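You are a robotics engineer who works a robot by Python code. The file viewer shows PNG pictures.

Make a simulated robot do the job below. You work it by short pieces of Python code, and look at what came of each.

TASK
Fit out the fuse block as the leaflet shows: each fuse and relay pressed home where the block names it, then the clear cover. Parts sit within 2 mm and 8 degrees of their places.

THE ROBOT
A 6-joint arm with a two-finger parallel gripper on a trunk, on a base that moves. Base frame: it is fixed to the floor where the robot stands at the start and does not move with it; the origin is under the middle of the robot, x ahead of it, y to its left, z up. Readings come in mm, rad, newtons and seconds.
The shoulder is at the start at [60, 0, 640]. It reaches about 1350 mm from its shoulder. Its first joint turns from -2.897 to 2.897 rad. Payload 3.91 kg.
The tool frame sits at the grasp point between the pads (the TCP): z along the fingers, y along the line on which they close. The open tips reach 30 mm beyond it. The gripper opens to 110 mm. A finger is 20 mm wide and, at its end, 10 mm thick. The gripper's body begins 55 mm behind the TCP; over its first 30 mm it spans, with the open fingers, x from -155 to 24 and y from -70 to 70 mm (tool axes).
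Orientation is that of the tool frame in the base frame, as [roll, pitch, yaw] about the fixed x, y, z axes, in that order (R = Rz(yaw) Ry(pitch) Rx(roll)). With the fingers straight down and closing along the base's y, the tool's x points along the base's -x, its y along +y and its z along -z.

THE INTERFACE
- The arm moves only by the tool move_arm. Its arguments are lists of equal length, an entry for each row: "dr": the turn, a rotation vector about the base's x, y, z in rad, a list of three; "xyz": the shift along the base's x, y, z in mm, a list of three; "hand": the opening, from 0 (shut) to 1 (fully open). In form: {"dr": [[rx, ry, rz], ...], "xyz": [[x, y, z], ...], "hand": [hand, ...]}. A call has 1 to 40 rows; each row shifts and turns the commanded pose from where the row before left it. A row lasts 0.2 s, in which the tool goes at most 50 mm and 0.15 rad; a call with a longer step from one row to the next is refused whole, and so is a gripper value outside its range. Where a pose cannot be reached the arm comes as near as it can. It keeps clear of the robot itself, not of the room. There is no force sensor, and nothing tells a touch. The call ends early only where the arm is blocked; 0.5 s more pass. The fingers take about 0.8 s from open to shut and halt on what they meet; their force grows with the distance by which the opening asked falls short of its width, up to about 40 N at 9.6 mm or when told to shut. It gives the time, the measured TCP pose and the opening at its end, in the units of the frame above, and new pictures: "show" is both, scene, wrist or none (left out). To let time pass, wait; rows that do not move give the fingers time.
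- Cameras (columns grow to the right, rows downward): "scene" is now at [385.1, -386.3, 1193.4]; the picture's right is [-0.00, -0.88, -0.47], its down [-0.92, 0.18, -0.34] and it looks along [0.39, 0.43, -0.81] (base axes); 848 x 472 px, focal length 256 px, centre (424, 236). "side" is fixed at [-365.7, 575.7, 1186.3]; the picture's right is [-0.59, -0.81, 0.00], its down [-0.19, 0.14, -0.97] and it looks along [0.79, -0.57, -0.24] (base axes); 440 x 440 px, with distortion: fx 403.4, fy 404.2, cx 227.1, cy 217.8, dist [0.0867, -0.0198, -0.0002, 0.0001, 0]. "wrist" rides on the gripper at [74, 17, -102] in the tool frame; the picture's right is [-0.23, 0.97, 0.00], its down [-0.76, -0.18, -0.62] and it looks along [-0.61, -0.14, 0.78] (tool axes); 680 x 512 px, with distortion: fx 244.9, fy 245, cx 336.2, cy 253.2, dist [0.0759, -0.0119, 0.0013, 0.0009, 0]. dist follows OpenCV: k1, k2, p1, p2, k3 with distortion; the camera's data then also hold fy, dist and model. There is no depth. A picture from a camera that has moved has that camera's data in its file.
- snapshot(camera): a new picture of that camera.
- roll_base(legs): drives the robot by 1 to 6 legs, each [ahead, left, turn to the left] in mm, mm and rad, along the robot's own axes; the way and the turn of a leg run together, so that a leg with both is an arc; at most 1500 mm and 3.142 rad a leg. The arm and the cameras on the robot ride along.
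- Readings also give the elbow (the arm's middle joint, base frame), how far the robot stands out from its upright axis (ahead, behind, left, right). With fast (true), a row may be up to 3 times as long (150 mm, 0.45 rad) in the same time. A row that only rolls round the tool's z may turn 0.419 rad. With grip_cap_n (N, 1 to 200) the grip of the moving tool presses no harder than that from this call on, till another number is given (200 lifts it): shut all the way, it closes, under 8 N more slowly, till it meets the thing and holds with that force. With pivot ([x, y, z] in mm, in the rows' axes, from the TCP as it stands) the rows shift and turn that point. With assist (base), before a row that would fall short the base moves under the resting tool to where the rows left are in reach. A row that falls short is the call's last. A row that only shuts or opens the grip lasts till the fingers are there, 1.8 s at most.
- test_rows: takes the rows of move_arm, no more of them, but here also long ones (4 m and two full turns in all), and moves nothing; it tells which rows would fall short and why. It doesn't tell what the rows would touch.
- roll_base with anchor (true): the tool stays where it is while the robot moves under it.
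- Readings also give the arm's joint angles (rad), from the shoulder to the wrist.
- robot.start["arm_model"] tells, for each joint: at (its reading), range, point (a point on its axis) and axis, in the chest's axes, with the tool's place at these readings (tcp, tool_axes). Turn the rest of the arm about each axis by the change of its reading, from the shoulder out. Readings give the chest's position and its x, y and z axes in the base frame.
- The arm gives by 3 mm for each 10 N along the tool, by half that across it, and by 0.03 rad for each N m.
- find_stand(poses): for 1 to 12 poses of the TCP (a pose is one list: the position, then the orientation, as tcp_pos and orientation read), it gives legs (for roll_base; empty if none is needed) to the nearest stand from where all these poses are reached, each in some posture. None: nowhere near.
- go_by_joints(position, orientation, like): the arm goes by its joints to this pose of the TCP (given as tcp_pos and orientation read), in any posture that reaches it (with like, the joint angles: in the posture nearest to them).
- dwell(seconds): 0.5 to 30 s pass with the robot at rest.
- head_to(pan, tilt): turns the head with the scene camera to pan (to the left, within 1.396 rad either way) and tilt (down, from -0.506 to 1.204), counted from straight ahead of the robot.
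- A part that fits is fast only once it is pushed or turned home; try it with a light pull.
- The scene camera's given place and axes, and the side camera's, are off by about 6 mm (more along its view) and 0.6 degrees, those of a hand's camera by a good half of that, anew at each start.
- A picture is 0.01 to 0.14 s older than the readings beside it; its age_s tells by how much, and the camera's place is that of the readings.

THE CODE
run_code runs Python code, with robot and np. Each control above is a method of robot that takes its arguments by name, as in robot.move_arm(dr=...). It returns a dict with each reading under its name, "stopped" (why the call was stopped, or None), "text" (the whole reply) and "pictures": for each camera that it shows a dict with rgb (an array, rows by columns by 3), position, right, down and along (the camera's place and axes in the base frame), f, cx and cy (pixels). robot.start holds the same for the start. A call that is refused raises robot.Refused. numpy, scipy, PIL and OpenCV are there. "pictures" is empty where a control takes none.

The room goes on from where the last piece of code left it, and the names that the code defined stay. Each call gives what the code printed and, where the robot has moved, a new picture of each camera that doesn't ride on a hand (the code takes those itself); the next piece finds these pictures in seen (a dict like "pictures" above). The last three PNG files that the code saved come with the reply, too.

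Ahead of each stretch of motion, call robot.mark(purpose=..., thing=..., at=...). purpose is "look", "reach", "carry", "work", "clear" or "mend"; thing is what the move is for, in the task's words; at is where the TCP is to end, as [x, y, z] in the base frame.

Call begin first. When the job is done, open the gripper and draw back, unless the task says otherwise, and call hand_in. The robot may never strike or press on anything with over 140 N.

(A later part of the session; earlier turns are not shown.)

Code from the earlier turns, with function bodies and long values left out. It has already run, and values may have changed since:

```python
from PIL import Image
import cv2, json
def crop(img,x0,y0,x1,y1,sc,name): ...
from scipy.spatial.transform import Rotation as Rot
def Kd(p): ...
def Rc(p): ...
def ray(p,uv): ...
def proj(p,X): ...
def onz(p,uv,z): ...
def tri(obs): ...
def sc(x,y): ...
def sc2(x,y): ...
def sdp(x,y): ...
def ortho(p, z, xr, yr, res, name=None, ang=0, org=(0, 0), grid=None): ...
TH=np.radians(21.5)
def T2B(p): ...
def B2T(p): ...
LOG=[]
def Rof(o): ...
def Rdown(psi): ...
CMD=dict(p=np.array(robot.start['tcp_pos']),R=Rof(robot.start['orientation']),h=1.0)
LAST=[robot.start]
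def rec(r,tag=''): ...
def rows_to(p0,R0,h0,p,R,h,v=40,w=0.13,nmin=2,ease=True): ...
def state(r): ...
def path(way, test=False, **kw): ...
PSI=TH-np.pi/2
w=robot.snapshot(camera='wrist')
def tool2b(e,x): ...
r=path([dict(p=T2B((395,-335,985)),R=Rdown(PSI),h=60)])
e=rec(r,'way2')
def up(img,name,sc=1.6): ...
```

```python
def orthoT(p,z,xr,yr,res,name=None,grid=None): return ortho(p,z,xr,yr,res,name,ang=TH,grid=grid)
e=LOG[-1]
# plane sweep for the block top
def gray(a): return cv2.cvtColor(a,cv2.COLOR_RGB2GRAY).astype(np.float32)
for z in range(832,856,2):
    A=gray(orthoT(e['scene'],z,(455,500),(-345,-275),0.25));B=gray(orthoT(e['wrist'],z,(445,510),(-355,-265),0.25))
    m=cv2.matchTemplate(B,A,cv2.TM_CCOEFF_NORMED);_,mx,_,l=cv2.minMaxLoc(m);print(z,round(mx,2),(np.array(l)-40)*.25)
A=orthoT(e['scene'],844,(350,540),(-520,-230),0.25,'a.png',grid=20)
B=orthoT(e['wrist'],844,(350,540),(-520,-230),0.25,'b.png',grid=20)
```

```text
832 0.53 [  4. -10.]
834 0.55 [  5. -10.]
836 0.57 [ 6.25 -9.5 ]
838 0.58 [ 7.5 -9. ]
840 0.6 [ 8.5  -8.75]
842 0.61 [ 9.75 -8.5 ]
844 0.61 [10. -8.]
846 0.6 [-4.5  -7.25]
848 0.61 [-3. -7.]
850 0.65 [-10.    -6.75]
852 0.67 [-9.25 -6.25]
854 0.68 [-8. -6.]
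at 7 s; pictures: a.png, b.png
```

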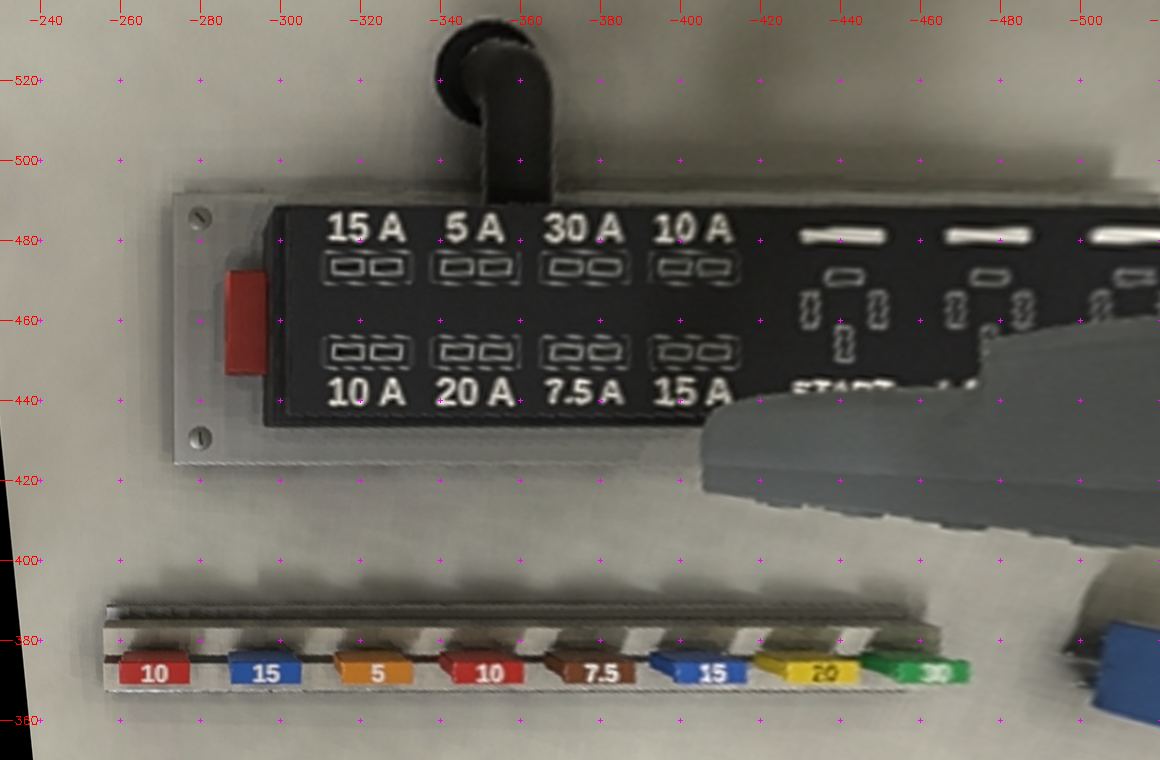

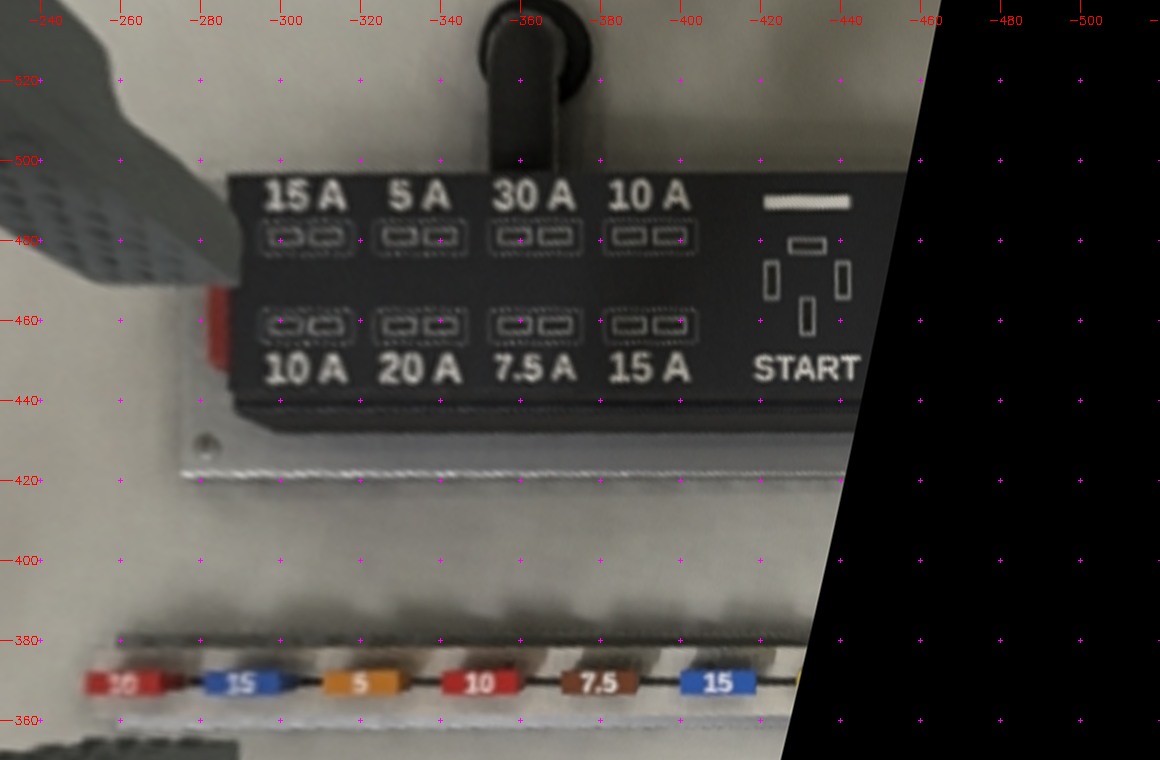

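```python
def zoom(img,x0,y0,x1,y1,sc,pts=None,gain=1.0,step=10):
    # exact pixel-centre geometry; ticks give source pixel coordinates
    W=int((x1-x0)*sc);H=int((y1-y0)*sc)
    M=np.array([[sc,0,-x0*sc],[0,sc,-y0*sc]],float)
    im=cv2.warpAffine(img,M,(W,H),flags=cv2.INTER_CUBIC)
    if gain!=1: im=(255*(im/255.)**(1/gain)).astype(np.uint8)
    im=np.ascontiguousarray(im)
    for x in range(int(np.ceil(x0/step)*step),int(x1),step):
        c=int((x-x0)*sc);cv2.line(im,(c,0),(c,6),(255,255,0),1);cv2.putText(im,str(x),(c-12,18),0,0.35,(255,255,0),1)
    for y in range(int(np.ceil(y0/step)*step),int(y1),step):
        c=int((y-y0)*sc);cv2.line(im,(0,c),(6,c),(255,255,0),1);cv2.putText(im,str(y),(8,c+4),0,0.35,(255,255,0),1)
    if pts is not None:
        for u,v in np.atleast_2d(pts): cv2.drawMarker(im,(int(round((u-x0)*sc)),int(round((v-y0)*sc))),(255,0,255),0,7,1)
    return im
def save(ims,name):
    if not isinstance(ims,list): ims=[ims]
    H=max(i.shape[0] for i in ims)
    Image.fromarray(np.hstack([np.pad(i,((0,H-i.shape[0]),(0,4),(0,0))) for i in ims])).save(name)
def fpts(w): return np.array([[sx*10,sy*(w/2+t),30] for sy in(-1,1) for sx in(-1,1) for t in(0,10)],float)
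e=LOG[2];e1=LOG[1]
save([zoom(e['scene']['rgb'],300,265,400,365,6,proj(e['scene'],tool2b(e,fpts(60))),1.5),zoom(e['scene']['rgb'],40,320,140,420,6,proj(e['scene'],tool2b(e,fpts(60))),1.5)],'a.png')
save([zoom(e['wrist']['rgb'],245,200,305,260,10,proj(e['wrist'],tool2b(e,fpts(60))),1.5),zoom(e['wrist']['rgb'],370,175,430,235,10,proj(e['wrist'],tool2b(e,fpts(60))),1.5)],'b.png')
e=LOG[0]
save([zoom(e['wrist']['rgb'],205,205,265,265,8,proj(e['wrist'],tool2b(e,fpts(110))),1.5),zoom(e['wrist']['rgb'],420,165,480,225,8,proj(e['wrist'],tool2b(e,fpts(110))),1.5),zoom(e1['scene']['rgb'],370,255,450,335,6,proj(e1['scene'],tool2b(e1,fpts(110))),1.5)],'c.png')
```

```text
at 7 s; pictures: a.png, b.png, c.png
```

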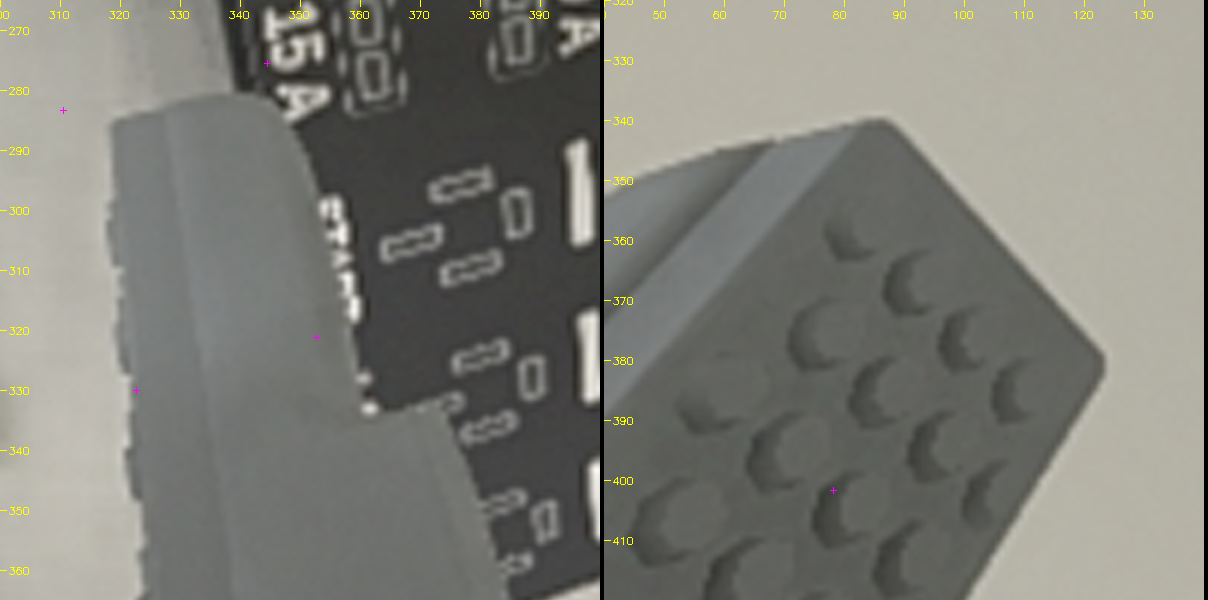

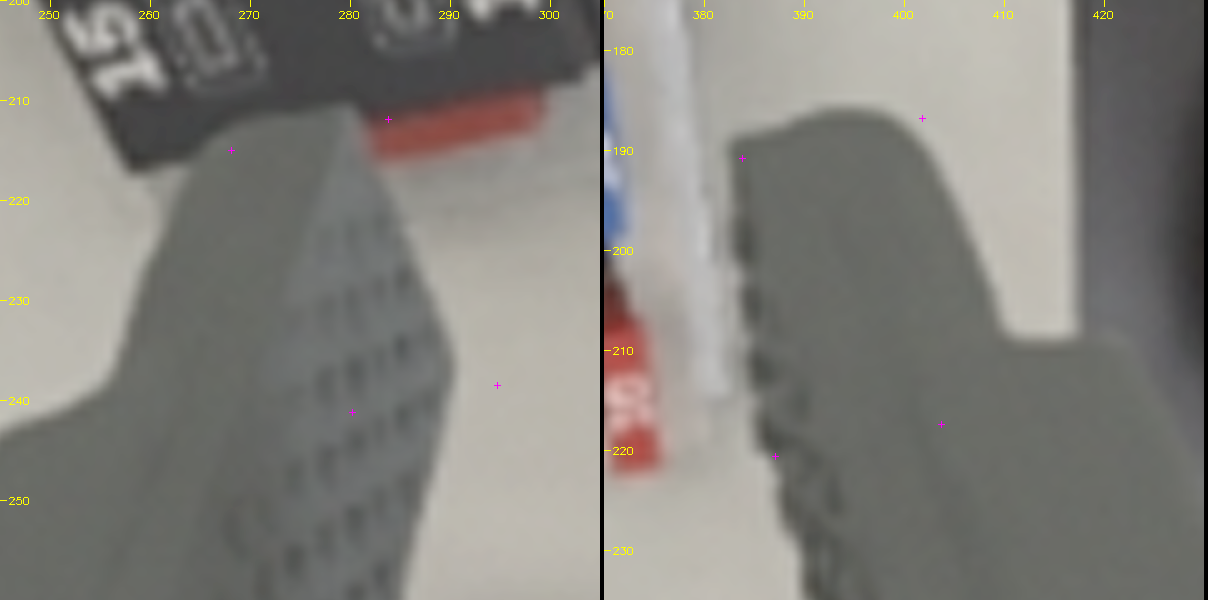

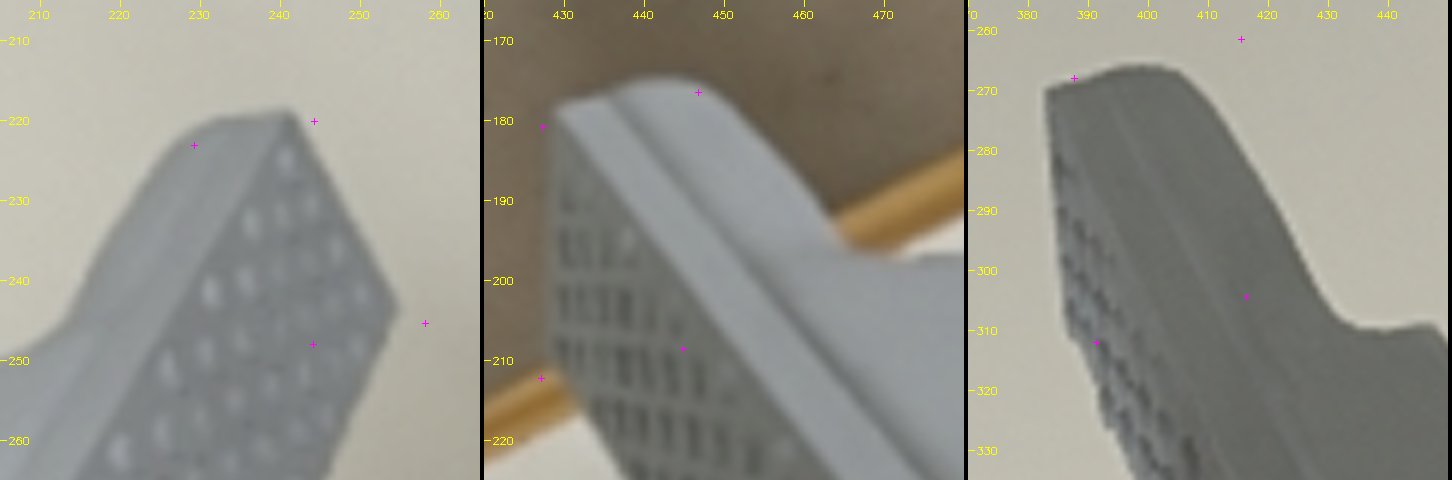

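```python
from scipy.optimize import least_squares
RT=Rot.from_euler('z',TH).as_matrix()
# nominal mounts in tool frame
NOM={}
for c in('scene','wrist'):
    NOM[c]=(np.mean([e['R'].T@(e[c]['position']-e['p']) for e in LOG[:3]],0),Rot.from_matrix([e['R'].T@Rc(e[c]) for e in LOG[:3]]).mean().as_matrix())
CAL={c:np.zeros(6) for c in NOM}
FING=np.array([9.7,0.3,29.7])
for e in LOG: e['d']=np.zeros(6); e['ds']=np.zeros(3)
def toolpose(e,d=None):   # in T frame
    d=e['d'] if d is None else d
    return RT.T@e['p']+d[:3], Rot.from_rotvec(d[3:]*1e-3).as_matrix()@RT.T@e['R']
HP=np.array([-83,0,-130.])
def mount(c,cal=None,ds=None):
    cal=CAL[c] if cal is None else cal
    t=NOM[c][0]+cal[:3];R=NOM[c][1]@Rot.from_rotvec(cal[3:]*1e-3).as_matrix()
    if c=='scene' and ds is not None:
        Q=Rot.from_rotvec(ds*1e-3).as_matrix(); t=HP+Q@(t-HP);R=Q@R
    return t,R
def camdict(pic,t,R):
    o=dict(pic);o.update(position=t,right=R[:,0],down=R[:,1],along=R[:,2]);return o
def camT(e,c,cal=None,d=None,ds=None):
    t,R=mount(c,cal,e['ds'] if ds is None else ds);p,Rt=toolpose(e,d);return camdict(e[c],p+Rt@t,Rt@R)
def camTool(e,c,cal=None,ds=None):
    t,R=mount(c,cal,e['ds'] if ds is None else ds);return camdict(e[c],t,R)
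def Rc(p): 
    M=np.array([p['right'],p['down'],p['along']],float).T
    if abs(M.T@M-np.eye(3)).max()<1e-9: return M
    U,_,Vt=np.linalg.svd(M); return U@Vt
FO=[(2,'scene',-1,-1,(318.3,285.5)),(2,'scene',-1,1,(86,338.5)),(2,'scene',1,1,(124.5,380.5)),(1,'scene',-1,-1,(382.7,269.7)),(1,'scene',1,-1,(386.3,310.5)),
    (2,'wrist',1,-1,(280.2,210.0)),(2,'wrist',-1,-1,(290.8,236.5)),(2,'wrist',1,1,(382.3,189)),(0,'wrist',1,-1,(241.3,218.3)),(0,'wrist',-1,-1,(255.2,243.3)),(0,'wrist',1,1,(428.7,178.2))]
LM={};OBS={}
def addo(n,i,c,col,row,z0):
    X=T2B((540-row*.25,-230-col*.25,844));OBS[(n,i,c)]=proj(LOG[i][c],X)[0]
    LM.setdefault(n,np.array([540-row*.25,-230-col*.25,z0],float))
for k in range(4):
    addo('sb%d'%k,2,'scene',367+109.3*k,267,860);addo('sf%d'%k,2,'scene',367+109.3*k,352,860)
    addo('sb%d'%k,2,'wrist',305+115*k,236,860);addo('sf%d'%k,2,'wrist',305+115*k,325,860)
addo('stripe0',2,'scene',842,235,860);addo('stripe0',2,'wrist',807,202,860)
addo('xscrew0',2,'scene',200,438,830);addo('xscrew0',2,'wrist',206,447,830)
for k in range(6):
    addo('fuse%d'%k,2,'scene',154+111.6*k,673,850);addo('fuse%d'%k,2,'wrist',123+119*k,683,850)
def ontop(n): return n[0] in 'slr'
def BA(verbose=True,sp=0.5,sr=1.5,frames=None):
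    global FING
    names=sorted({k[0] for k in OBS}); names=[n for n in names if sum(k[0]==n for k in OBS)>=2]
    idx={n:i for i,n in enumerate(names)}
    fr=sorted({k[1] for k in OBS}|{f[0] for f in FO}); fi={f:i for i,f in enumerate(fr)}
    grp={}
    for (n,i,c),uv in OBS.items():
        if n in idx: grp.setdefault((i,c),[]).append((idx[n],uv))
    grp={k:(np.array([a for a,b in v]),np.array([b for a,b in v])) for k,v in grp.items()}
    top=np.array([ontop(n) for n in names])
    x0=np.r_[CAL['scene'],CAL['wrist'],FING,np.concatenate([np.r_[LOG[f]['d'],LOG[f]['ds']] for f in fr]),np.concatenate([LM[n] for n in names])]
    def un(x): return dict(scene=x[:6],wrist=x[6:12]),x[12:15],x[15:15+9*len(fr)].reshape(-1,9),x[15+9*len(fr):].reshape(-1,3)
    def res(x,parts=False):
        cal,fg,D,L=un(x);out=[];P={}
        for (i,c),(ii,uv) in grp.items():
            r_=(proj(camT(LOG[i],c,cal[c],D[fi[i],:6],D[fi[i],6:]),L[ii])-uv);P[(i,c)]=r_;out.append(r_.ravel()/0.25)
        F=[]
        for i,c,sx,sy,uv in FO:
            F.append(proj(camTool(LOG[i],c,cal[c],D[fi[i],6:]),[sx*fg[0],sy*(LOG[i]['w']/2+fg[1]),fg[2]])[0]-uv)
        out.append(np.ravel(F)/0.4)
        if parts: return P,np.array(F)
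        out+= [cal['scene']/[10,10,10,12,12,12],cal['wrist']/[4,4,4,7,7,7],(fg-[9.8,0.2,29.8])/[.5,.4,.4],(D/[sp,sp,sp,sr,sr,sr,2,2,.5]).ravel(),(L[top,2]-L[top,2].mean())/0.1]
        return np.concatenate(out)
    s_=least_squares(res,x0,loss='soft_l1',f_scale=2.0,max_nfev=40)
    cal,fg,D,L=un(s_.x);CAL.update(cal);FING=fg
    for f in fr: LOG[f]['d']=D[fi[f],:6].copy();LOG[f]['ds']=D[fi[f],6:].copy()
    for n in names: LM[n]=L[idx[n]].copy()
    if verbose:
        P,F=res(s_.x,True);print('cal',CAL,'fing',FING,'ztop',L[top,2].mean())
        for k in sorted(P): print(k,len(P[k]),'rms %.2f'%np.sqrt((P[k]**2).mean()),D[fi[k[0]]] if k[1]=='scene' or (k[0],'scene') not in P else '')
        print('finger res',F.ravel())
BA()
for n in LM: print(n,LM[n])
```

```text
cal {'scene': array([-10.45,   0.91, -12.67,  -1.05,   4.76,  -7.8 ]), 'wrist': array([-0.79, -0.77, -0.92,  0.54, 10.41, -1.29])} fing [ 9.87  0.72 29.83] ztop 859.7896188371273
(2, 'scene') 16 rms 0.05 [ 0.    0.    0.   -0.2  -0.16  0.   -2.25  1.01  0.05]
(2, 'wrist') 16 rms 0.06 
finger res [-0.45 -0.27  0.   -0.12  0.07  0.44  0.37  1.06 -0.17 -2.75 -0.01  0.13  0.38  0.07  0.07 -0.4  -0.21 -0.27 -0.25  0.18 -0.21  0.27]
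sb0 [ 472.28 -310.64  859.79]
sf0 [ 451.39 -310.74  859.79]
sb1 [ 472.45 -337.6   859.79]
sf1 [ 451.56 -337.71  859.79]
sb2 [ 472.6  -364.57  859.79]
sf2 [ 451.71 -364.68  859.8 ]
sb3 [ 472.73 -391.52  859.79]
sf3 [ 451.86 -391.64  859.8 ]
stripe0 [ 480.85 -428.16  859.77]
xscrew0 [ 429.55 -271.09  827.82]
fuse0 [ 366.74 -258.47  843.84]
fuse1 [ 366.86 -288.39  843.8 ]
fuse2 [ 367.   -318.35  843.82]
fuse3 [ 367.16 -348.31  843.92]
fuse4 [ 367.34 -378.24  844.07]
fuse5 [ 367.53 -408.12  844.29]
at 7 s; pictures: none, as the robot has not moved
```

```python
def plane_img(cam,C,hx,hy,res,ax=None):
    # picture up=+x', left=+y' ; centre pixel at C
    nx=int(round(hx/res));ny=int(round(hy/res))
    a=-(np.arange(2*nx+1)-nx)*res;b=-(np.arange(2*ny+1)-ny)*res
    B,A=np.meshgrid(b,a); e1,e2=(np.array([1.,0,0]),np.array([0,1.,0])) if ax is None else ax
    P=np.array(C,float)+A.reshape(-1,1)*e1+B.reshape(-1,1)*e2
    uv=proj(cam,P).astype(np.float32);Xc=(P-cam['position'])@Rc(cam)
    H,W=cam['rgb'].shape[:2]
    ok=(Xc[:,2]>5)&(np.hypot(Xc[:,0],Xc[:,1])<2.1*Xc[:,2])&(uv[:,0]>1)&(uv[:,0]<W-2)&(uv[:,1]>1)&(uv[:,1]<H-2);uv[~ok]=-10
    return cv2.remap(cam['rgb'],uv[:,0].reshape(A.shape),uv[:,1].reshape(A.shape),cv2.INTER_CUBIC),ok.reshape(A.shape)
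def view(cam,z,xr,yr,res,grid=10,pts=None,gain=1.0):
    C=np.array([(xr[0]+xr[1])/2,(yr[0]+yr[1])/2,z]);im,_=plane_img(cam,C,(xr[1]-xr[0])/2,(yr[1]-yr[0])/2,res)
    if gain!=1: im=(255*(im/255.)**(1/gain)).astype(np.uint8)
    im=np.ascontiguousarray(im)
    for gx in np.arange(np.ceil(xr[0]/grid)*grid,xr[1],grid):
        r=int(round((xr[1]-gx)/res)); cv2.line(im,(0,r),(8,r),(255,255,0),1); cv2.putText(im,'%d'%gx,(10,r+4),0,0.35,(255,255,0),1)
    for gy in np.arange(np.ceil(yr[0]/grid)*grid,yr[1],grid):
        cc=int(round((yr[1]-gy)/res)); cv2.line(im,(cc,0),(cc,8),(255,255,0),1); cv2.putText(im,'%d'%gy,(cc-14,20),0,0.35,(255,255,0),1)
    if pts is not None:
        for p in pts: cv2.drawMarker(im,(int(round((yr[1]-p[1])/res)),int(round((xr[1]-p[0])/res))),(255,0,255),0,7,1)
    return im
def subpix(m):
    _,mx,_,(x,y)=cv2.minMaxLoc(m)
    if x==0 or y==0 or x==m.shape[1]-1 or y==m.shape[0]-1: return None,mx
    f=lambda a,b,c:0.5*(a-c)/(a-2*b+c-1e-12)
    return np.array([y+f(m[y-1,x],m[y,x],m[y+1,x]),x+f(m[y,x-1],m[y,x],m[y,x+1])]),mx
REF={};SZ={}
def mmpp(cam,X):
    u=proj(cam,[X,X+[1,0,0],X+[0,1,0]]);J=np.c_[u[1]-u[0],u[2]-u[0]];return 1/np.sqrt(abs(np.linalg.det(J)))
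def match(n,i,c,srch=2.5,res=0.2):
    ri,rc_=REF[n];cr=camT(LOG[ri],rc_);cj=camT(LOG[i],c)
    X=onz(cr,OBS[(n,ri,rc_)],LM[n][2]);hx,hy=SZ[n]
    A,oa=plane_img(cr,X,hx,hy,res);B,ob=plane_img(cj,X,hx+srch,hy+srch,res)
    k=int(round(srch/res))
    if not oa.all() or not ob[k:-k,k:-k].all(): return None,0
    A=gray(A);B=gray(B);ma,mb=mmpp(cr,X),mmpp(cj,X)
    sg=0.8*np.sqrt(abs(ma**2-mb**2))/res
    if sg>.3:
        if ma<mb: A=cv2.GaussianBlur(A,(0,0),sg)
        else: B=cv2.GaussianBlur(B,(0,0),sg)
    m=cv2.matchTemplate(B,A,cv2.TM_CCOEFF_NORMED);o,mx=subpix(m)
    if o is None: return None,mx
    d=-(o-(np.array(m.shape)-1)/2)*res
    return proj(cj,X+[d[0],d[1],0])[0],mx
def addlm(n,X,i,c,sz):
    for k in [k for k in OBS if k[0]==n]: del OBS[k]
    LM[n]=np.array(X,float);REF[n]=(i,c);SZ[n]=sz;OBS[(n,i,c)]=proj(camT(LOG[i],c),X)[0]
GONE={}
def matchall(frames,srch=2.5,thr=0.8,cams=('scene','wrist')):
    for i in frames:
        for c in cams:
            cnt=0
            for n in REF:
                if REF[n]==(i,c) or i>=GONE.get(n,1e9): continue
                OBS.pop((n,i,c),None);uv,mx=match(n,i,c,srch)
                if uv is not None and mx>thr: OBS[(n,i,c)]=uv;cnt+=1
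e=LOG[2]
save(view(camT(e,'scene'),859.8,(420,500),(-530,-280),0.2,gain=1.3),'a.png')
save(view(camT(e,'wrist'),859.8,(420,500),(-530,-280),0.2,gain=1.3),'b.png')
save(view(camT(LOG[1],'scene'),859.8,(420,500),(-530,-280),0.2,gain=1.3),'c.png')
```

```text
at 7 s; pictures: a.png, b.png, c.png
```

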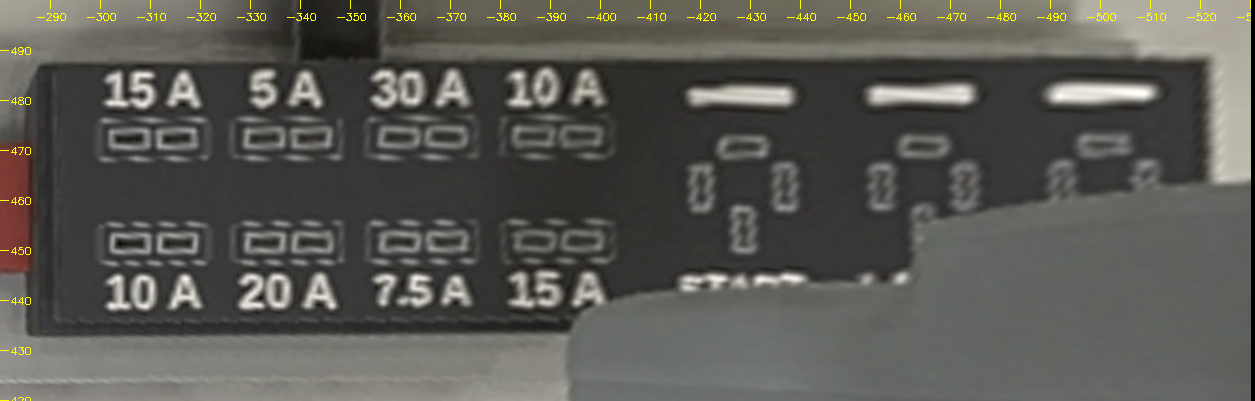

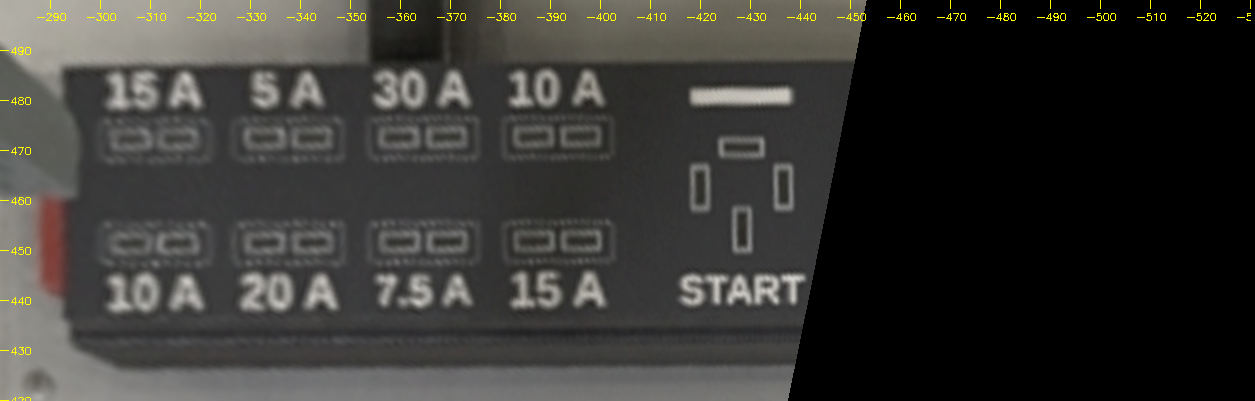

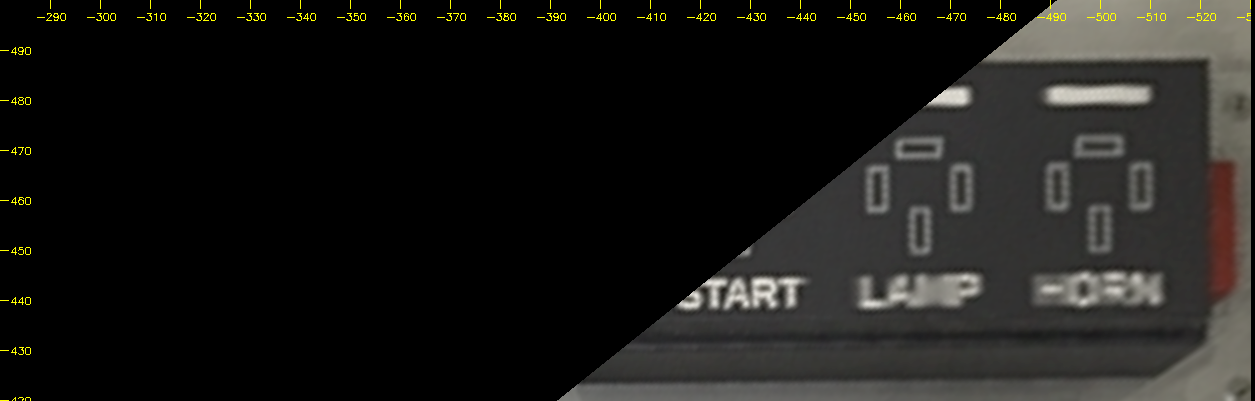

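```python
zt=859.8
for k in range(4):
    y=-310.7-27*k
    addlm('sb%d'%k,LM['sb%d'%k],2,'scene',(3.2,10));addlm('sf%d'%k,LM['sf%d'%k],2,'scene',(3.2,10))
    addlm('lb%d'%k,(482,y,zt),2,'scene',(4.2,11));addlm('lf%d'%k,(441.5,y,zt),2,'scene' if k<3 else 'wrist',(4.2,11))
addlm('stripe0',(481,-428.2,zt),2,'wrist',(4,13));addlm('r0',(461,-428.2,zt),2,'wrist',(13,12));addlm('lr0',(442,-428.2,zt),2,'wrist',(4.2,14))
addlm('stripe1',(481,-464.2,zt),2,'scene',(4,13));addlm('stripe2',(481,-500,zt),1,'scene',(4,13))
addlm('r1',(461,-464,zt),1,'scene',(13,12));addlm('r2',(461,-500,zt),1,'scene',(13,12));addlm('lr1',(442,-464,zt),1,'scene',(4.2,14));addlm('lr2',(442,-500,zt),1,'scene',(4.2,15))
addlm('xscrew0',LM['xscrew0'],2,'scene',(4,4))
for k in range(8):
    X=LM.get('fuse%d'%k,np.array([367.5+.15*(k-5),-408.2-30*(k-5),844]))
    addlm('fuse%d'%k,X,2,'scene' if k<4 or k>5 else 'wrist',(2.4,6))
FO=[f for f in FO if not(f[0]==1 and f[2]==1)]
matchall([0,1,2],srch=4);BA()
matchall([0,1,2],srch=2);BA()
for k in range(8): print(k,LM['fuse%d'%k])
OFF=np.array(LAST[0]['tcp_pos'])-CMD['p'];print(OFF)
```

```text
cal {'scene': array([-10.33,   0.6 , -13.57,   0.44,   3.23,  -4.29]), 'wrist': array([-0.4 ,  0.17, -1.12, -2.64,  5.34, -0.26])} fing [ 9.78  0.9  29.83] ztop 859.3931616515468
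(0, 'wrist') 5 rms 0.19 [-0.05 -0.18 -0.03 -0.33  0.23 -0.63  0.   -0.   -0.  ]
(1, 'scene') 6 rms 0.06 [ 0.24  0.1  -0.15  0.38 -0.21 -1.35  1.35 -0.07  0.03]
(1, 'wrist') 20 rms 0.11 
(2, 'scene') 28 rms 0.06 [-0.19  0.08  0.18  0.13  0.03  1.53 -1.31  0.09 -0.04]
(2, 'wrist') 25 rms 0.06 
finger res [-0.76 -0.45  0.25  0.17 -0.21  0.17  0.31  0.   -0.17  0.33  0.21 -0.15  0.05 -0.44 -0.07 -0.05 -0.18 -0.04 -0.28  0.15]
cal {'scene': array([-10.37,   0.61, -13.62,   0.62,   3.44,  -4.54]), 'wrist': array([-0.39,  0.16, -1.2 , -2.45,  5.43, -0.22])} fing [ 9.78  0.92 29.83] ztop 859.2399303079748
(0, 'wrist') 7 rms 0.21 [-0.03 -0.17 -0.08 -0.3   0.18 -1.45 -0.   -0.    0.  ]
(1, 'scene') 6 rms 0.06 [ 0.22  0.06 -0.1   0.21 -0.2  -0.95  1.39  0.02  0.04]
(1, 'wrist') 20 rms 0.10 
(2, 'scene') 28 rms 0.07 [-0.18  0.1   0.18  0.19  0.11  2.11 -1.34  0.   -0.05]
(2, 'wrist') 25 rms 0.06 
finger res [-0.71 -0.42  0.26  0.17 -0.23  0.18  0.28 -0.02 -0.18  0.33  0.2  -0.15  0.06 -0.45 -0.06 -0.05 -0.17 -0.03 -0.3   0.15]
0 [ 366.72 -257.43  844.11]
1 [ 366.94 -287.44  844.2 ]
2 [ 367.   -317.52  843.96]
3 [ 367.22 -347.54  844.09]
4 [ 367.28 -377.91  844.12]
5 [ 367.46 -407.82  844.26]
6 [ 367.79 -437.41  844.08]
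7 [ 367.96 -467.29  844.07]
[-1.59  2.02  1.8 ]
at 7 s; pictures: none, as the robot has not moved
```

```python
PSI=TH-np.pi/2+0.004
OFFT=np.array([-1.0,2.5,1.8])  # measured minus commanded, T frame
ROFF=np.array([4.0,-2.0,-1.0])*1e-3
def Rcmd(Rdes): return Rot.from_rotvec(-RT@ROFF).as_matrix()@Rdes
def P(x,y,z): return T2B(np.array([x,y,z],float)-OFFT)
RB=Rcmd(Rdown(PSI))
f=LM['fuse3']
robot.mark(purpose='reach',thing='red 10 A fuse',at=list(T2B((f[0],f[1],865))))
r=path([dict(p=P(f[0],f[1],884),R=RB,h=18,v=30)])
e=rec(r,'hover');e['d']=np.zeros(6);e['ds']=LOG[2]['ds'].copy()
up(e['scene']['rgb'],'a.png');save(zoom(e['wrist']['rgb'],220,60,460,280,4,gain=1.2),'b.png')
```

```text
t 8.8 stopped None T [ 367.01 -349.32  882.6 ] err(T) [-1.21  0.72  0.4 ] rot err mrad(T) [ 3.   -1.6  -4.45] w 18.2
at 9 s; pictures: scene, side, a.png, b.png
```

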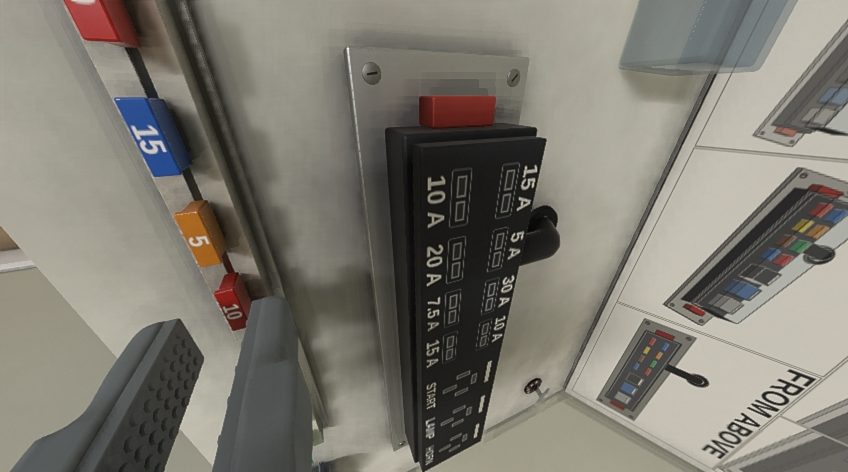

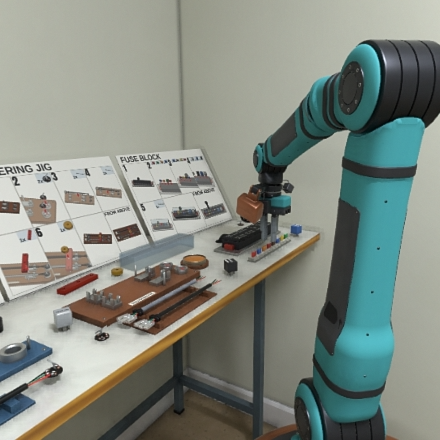

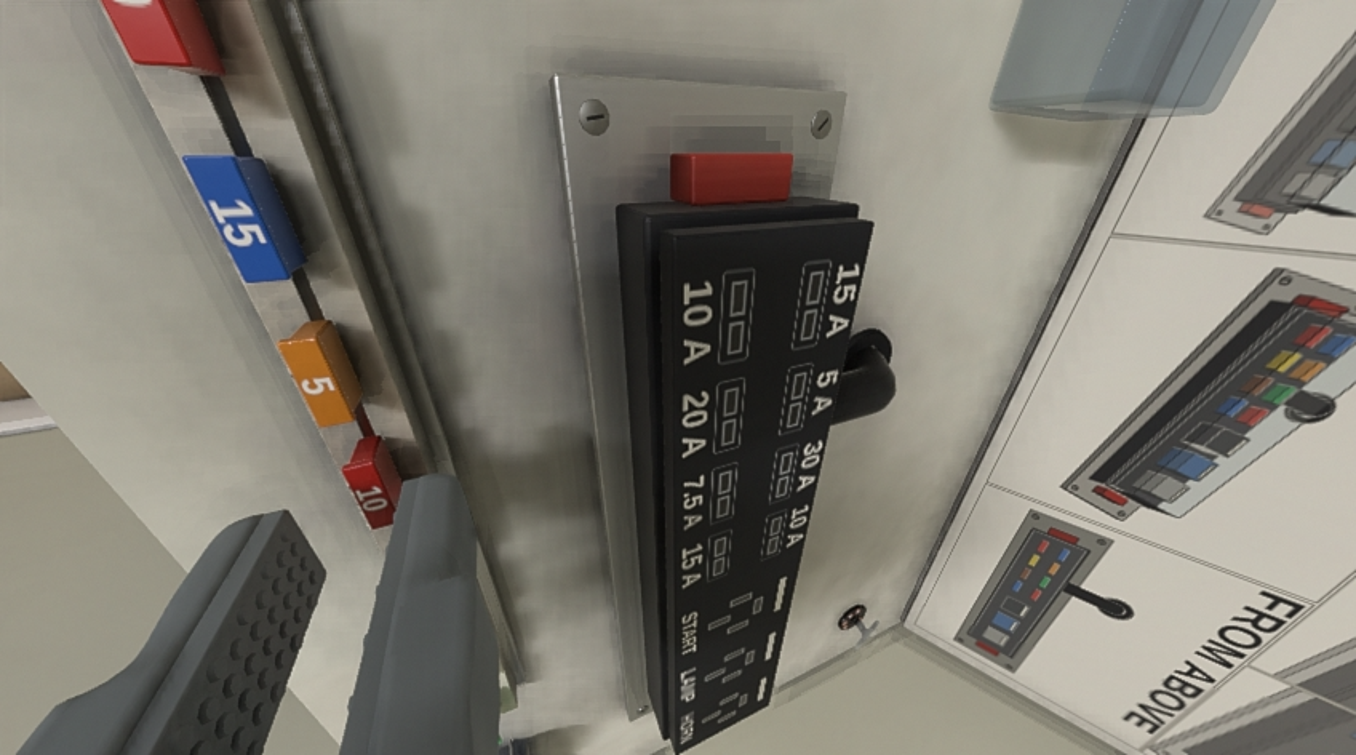

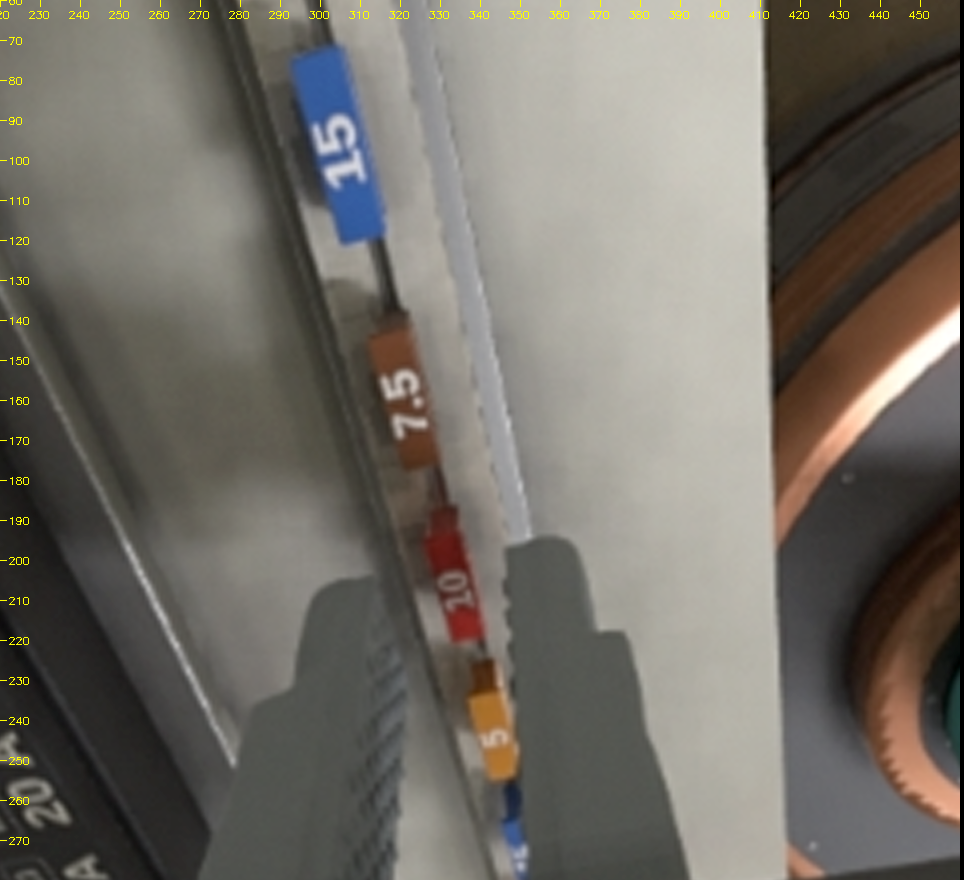

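```python
matchall([3],srch=3);BA();matchall([0,1,2,3],srch=1.5);BA()
e=LOG[3]
def fp(e): return np.array([[sx*FING[0],sy*(e['w']/2+FING[1]),FING[2]] for sy in(-1,1) for sx in(-1,1)])
def tip(e):
    p,R=toolpose(e);return p+R@[0,0,30]
print('tip',tip(e),'fuse',LM['fuse3'],'rot',Rot.from_matrix(toolpose(e)[1]@Rdown(-np.pi/2).T).as_rotvec()*1e3)
def box(C,hx,hy,z0,z1): return np.array([[C[0]+a*hx,C[1]+b*hy,z] for a in(-1,1) for b in(-1,1) for z in(z0,z1)])
cs=camT(e,'scene');cw=camT(e,'wrist')
pts=np.vstack([box(LM['fuse%d'%k],2.55,9.55,LM['fuse%d'%k][2],LM['fuse%d'%k][2]-12.3) for k in range(1,6)])
save([zoom(e['scene']['rgb'],100,85,300,375,3.2,np.vstack([proj(cs,pts),proj(camTool(e,'scene'),fp(e))]),1.3),zoom(e['wrist']['rgb'],280,60,380,260,5,np.vstack([proj(cw,pts),proj(camTool(e,'wrist'),fp(e))]),1.3)],'a.png')
save([zoom(e['scene']['rgb'],160,260,290,380,7,proj(camTool(e,'scene'),fp(e)),1.5),zoom(e['wrist']['rgb'],300,185,360,245,10,proj(camTool(e,'wrist'),fp(e)),1.5)],'b.png')
```

```text
cal {'scene': array([-10.26,   0.66, -13.39,  -0.69,   2.52,  -3.99]), 'wrist': array([-0.6 ,  0.3 , -1.34, -1.27,  4.54, -0.21])} fing [ 9.74  0.87 29.83] ztop 859.3735067638012
(0, 'wrist') 7 rms 0.22 [ 0.04 -0.26 -0.05 -0.58 -0.08 -2.02  0.    0.   -0.  ]
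(1, 'scene') 9 rms 0.06 [ 0.15 -0.09 -0.12  0.1  -0.31 -1.37  2.08 -0.01  0.05]
(1, 'wrist') 20 rms 0.11 
(2, 'scene') 29 rms 0.06 [-0.33 -0.24  0.13 -0.06  0.84  2.31 -0.52  0.06 -0.15]
(2, 'wrist') 25 rms 0.07 
(3, 'scene') 27 rms 0.10 [ 0.13  0.7   0.04 -0.2  -0.96  0.22 -1.38 -0.    0.1 ]
(3, 'wrist') 21 rms 0.08 
finger res [-0.8  -0.49  0.17  0.34 -0.25  0.18  0.39 -0.16 -0.15  0.3   0.2  -0.27 -0.15 -0.47  0.01 -0.08 -0.16 -0.14 -0.52  0.12]
cal {'scene': array([-10.27,   0.66, -13.44,  -0.48,   2.62,  -3.88]), 'wrist': array([-0.53,  0.33, -1.38, -1.62,  4.5 , -0.19])} fing [ 9.75  0.88 29.83] ztop 859.3600449692418
(0, 'wrist') 6 rms 0.17 [ 0.08 -0.26 -0.02 -0.79 -0.23 -1.66  0.    0.   -0.  ]
(1, 'scene') 9 rms 0.06 [ 0.11 -0.09 -0.14  0.14 -0.18 -1.45  2.06 -0.01  0.03]
(1, 'wrist') 20 rms 0.11 
(2, 'scene') 29 rms 0.05 [-0.34 -0.25  0.14 -0.06  0.75  2.17 -0.54  0.05 -0.14]
(2, 'wrist') 25 rms 0.07 
(3, 'scene') 27 rms 0.10 [ 0.13  0.71  0.01 -0.28 -0.91  0.1  -1.34  0.    0.1 ]
(3, 'wrist') 21 rms 0.08 
finger res [-0.77 -0.5   0.17  0.35 -0.26  0.2   0.39 -0.17 -0.15  0.3   0.2  -0.27 -0.15 -0.46  0.03 -0.08 -0.14 -0.15 -0.54  0.12]
tip [ 367.16 -348.64  852.61] fuse [ 366.97 -348.02  844.01] rot [-1.28 -0.51  0.65]
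at 9 s; pictures: a.png, b.png
```

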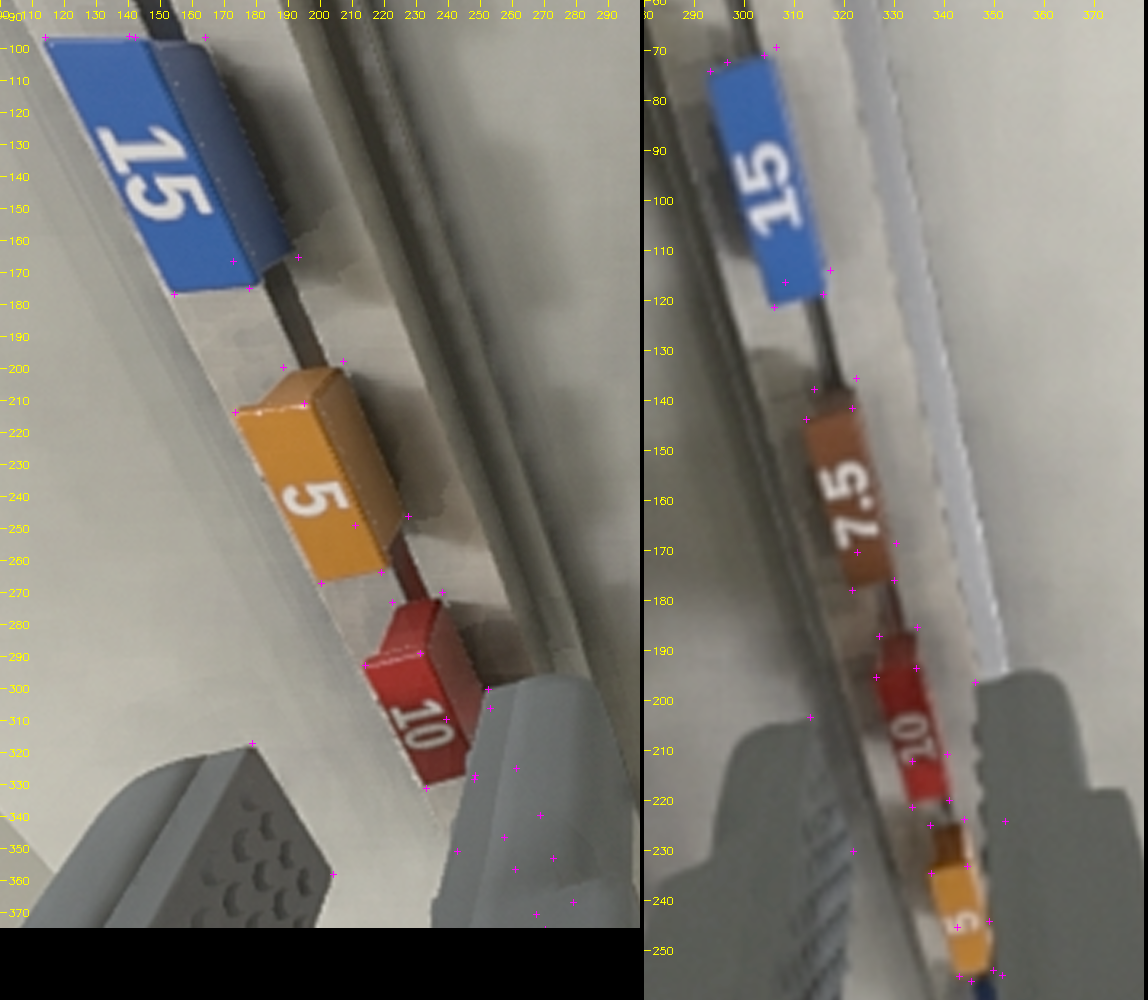

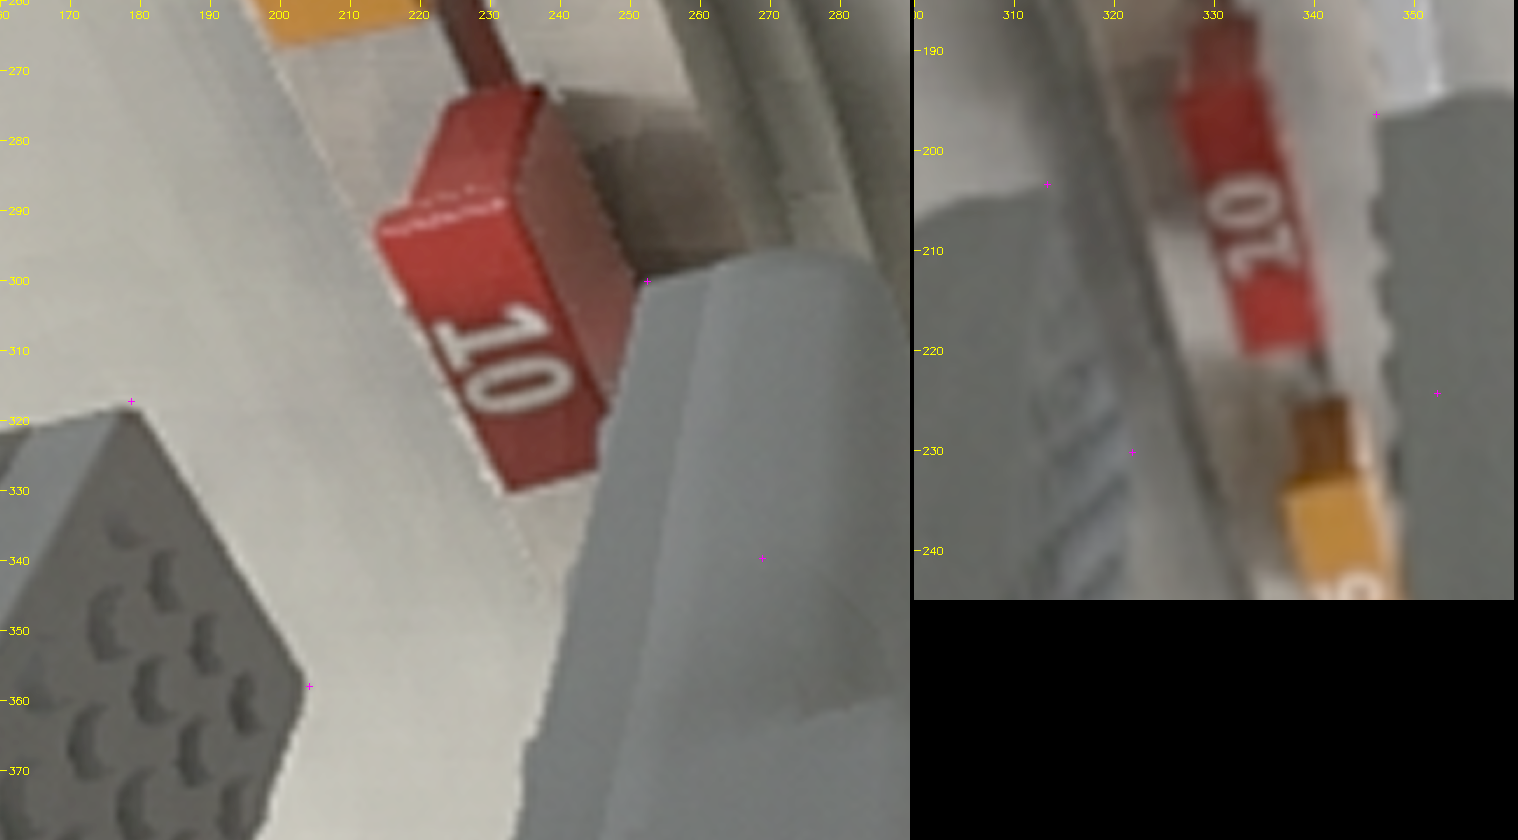

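```python
def rel(d): return CMD['p']+T2B(np.array(d,float))
def loc(r,tag,srch=2.5,thr=0.8,verbose=True):
    e=rec(r,tag);i=len(LOG)-1;e['d']=np.zeros(6);e['ds']=LOG[i-1]['ds'].copy()
    for s_,th in((srch,thr),(1.0,thr)):
        ob={}
        for c in('scene','wrist'):
            for n in REF:
                if i>=GONE.get(n,1e9) or sum(k[0]==n for k in OBS)<2: continue
                uv,mx=match(n,i,c,s_)
                if uv is not None and mx>th: ob[(n,i,c)]=uv
        G={c:([LM[k[0]] for k in ob if k[2]==c],[ob[k] for k in ob if k[2]==c]) for c in('scene','wrist')}
        def res(x):
            o=[x/np.array([.6,.6,.6,2,2,2,2,2,.5])]
            for c,(X,U) in G.items():
                if X: o.append(((proj(camT(e,c,None,x[:6],x[6:]),X)-np.array(U))/0.2).ravel())
            return np.concatenate(o)
        s2=least_squares(res,np.r_[e['d'],e['ds']],loss='soft_l1',f_scale=1.5);e['d']=s2.x[:6];e['ds']=s2.x[6:]
    for k,uv in ob.items():
        if np.linalg.norm(proj(camT(e,k[2]),LM[k[0]])[0]-uv)<0.7: OBS[k]=uv
    if verbose: print('#%d'%i,tag,'n',[len(G[c][0]) for c in G],'rms %.2f'%(np.sqrt(np.mean(s2.fun[9:]**2))*.2 if len(s2.fun)>9 else -1),'d',s2.x,'\n   tip',tip(e),'rot',rot(e),'cmdtip',cmdtip(e))
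    return e
def rot(e): return Rot.from_matrix(toolpose(e)[1]@Rdown(-np.pi/2).T).as_rotvec()*1e3
def cmdtip(e): return B2T(e['cp'])-[0,0,30]
r=path([dict(p=rel((-0.2,0.6,-17.3)),n=3,ease=True)])
e=loc(r,'down')
```

```text
t 9.9 stopped None T [ 367.35 -349.56  865.2 ] err(T) [-0.67 -0.12  0.3 ] rot err mrad(T) [ 3.   -1.6  -4.45] w 18.2
#4 down n [24, 18] rms 0.13 d [ 0.24  1.68 -0.09 -0.83 -0.88  0.37 -1.62 -0.21  0.13] 
   tip [ 367.6  -347.93  835.11] rot [-1.83 -0.48  0.92] cmdtip [ 368.02 -349.44  834.9 ]
at 10 s; pictures: scene, side
```

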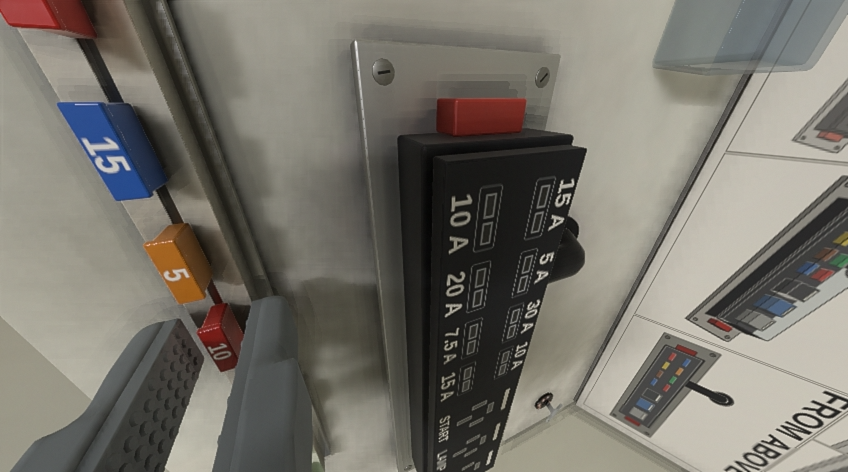

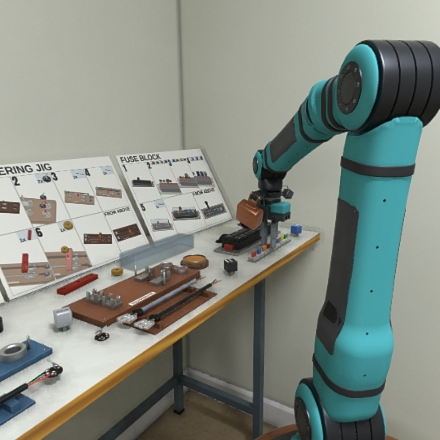

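```python
r=path([dict(p=rel((-0.5,0,0)),h=8),dict(h=0)])
GONE['fuse3']=len(LOG)
e=loc(r,'closed')
OFFT=np.array([-0.6,1.5,0.3])
def PT(x,y,z): return P(x,y,z+30)   # by fingertip height
s3=LM['sb3']
robot.mark(purpose='carry',thing='red 10 A fuse',at=list(T2B((s3[0],s3[1],893))))
r=path([dict(p=rel((0,0,5))),dict(p=rel((0,0,20))),dict(p=rel((5,-2,45))),dict(p=PT(s3[0]-25,s3[1]+10,888),v=42),dict(p=PT(s3[0]-4,s3[1]+1.5,885)),dict(p=PT(s3[0],s3[1],878))])
e=loc(r,'over')
save([zoom(e['scene']['rgb'],160,240,300,380,6,None,1.4),zoom(e['wrist']['rgb'],295,160,375,260,8,None,1.4)],'a.png')
```

```text
t 10.9 stopped None T [ 367.18 -349.71  864.7 ] err(T) [-0.34 -0.27 -0.2 ] rot err mrad(T) [ 3.   -1.6  -4.45] w 5.0
#5 closed n [23, 14] rms 0.14 d [ 0.01  0.57  0.44  0.41  0.5   0.09 -1.47 -0.28  0.09] 
   tip [ 367.16 -349.15  835.14] rot [-0.59  0.91  0.64] cmdtip [ 367.52 -349.44  834.9 ]
t 12.8 stopped None T [ 472.97 -394.92  909.7 ] err(T) [-0.49 -1.5   2.  ] rot err mrad(T) [ 4.99 -0.41 -4.45] w 5.0
#6 over n [13, 11] rms 0.16 d [-1.03  0.75 -0.81 -1.81  0.09 -0.09 -1.38  0.52  0.33] 
   tip [ 471.88 -394.2   878.89] rot [-0.81  1.69  0.46] cmdtip [ 473.46 -393.42  877.7 ]
at 13 s; pictures: scene, side, a.png
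```

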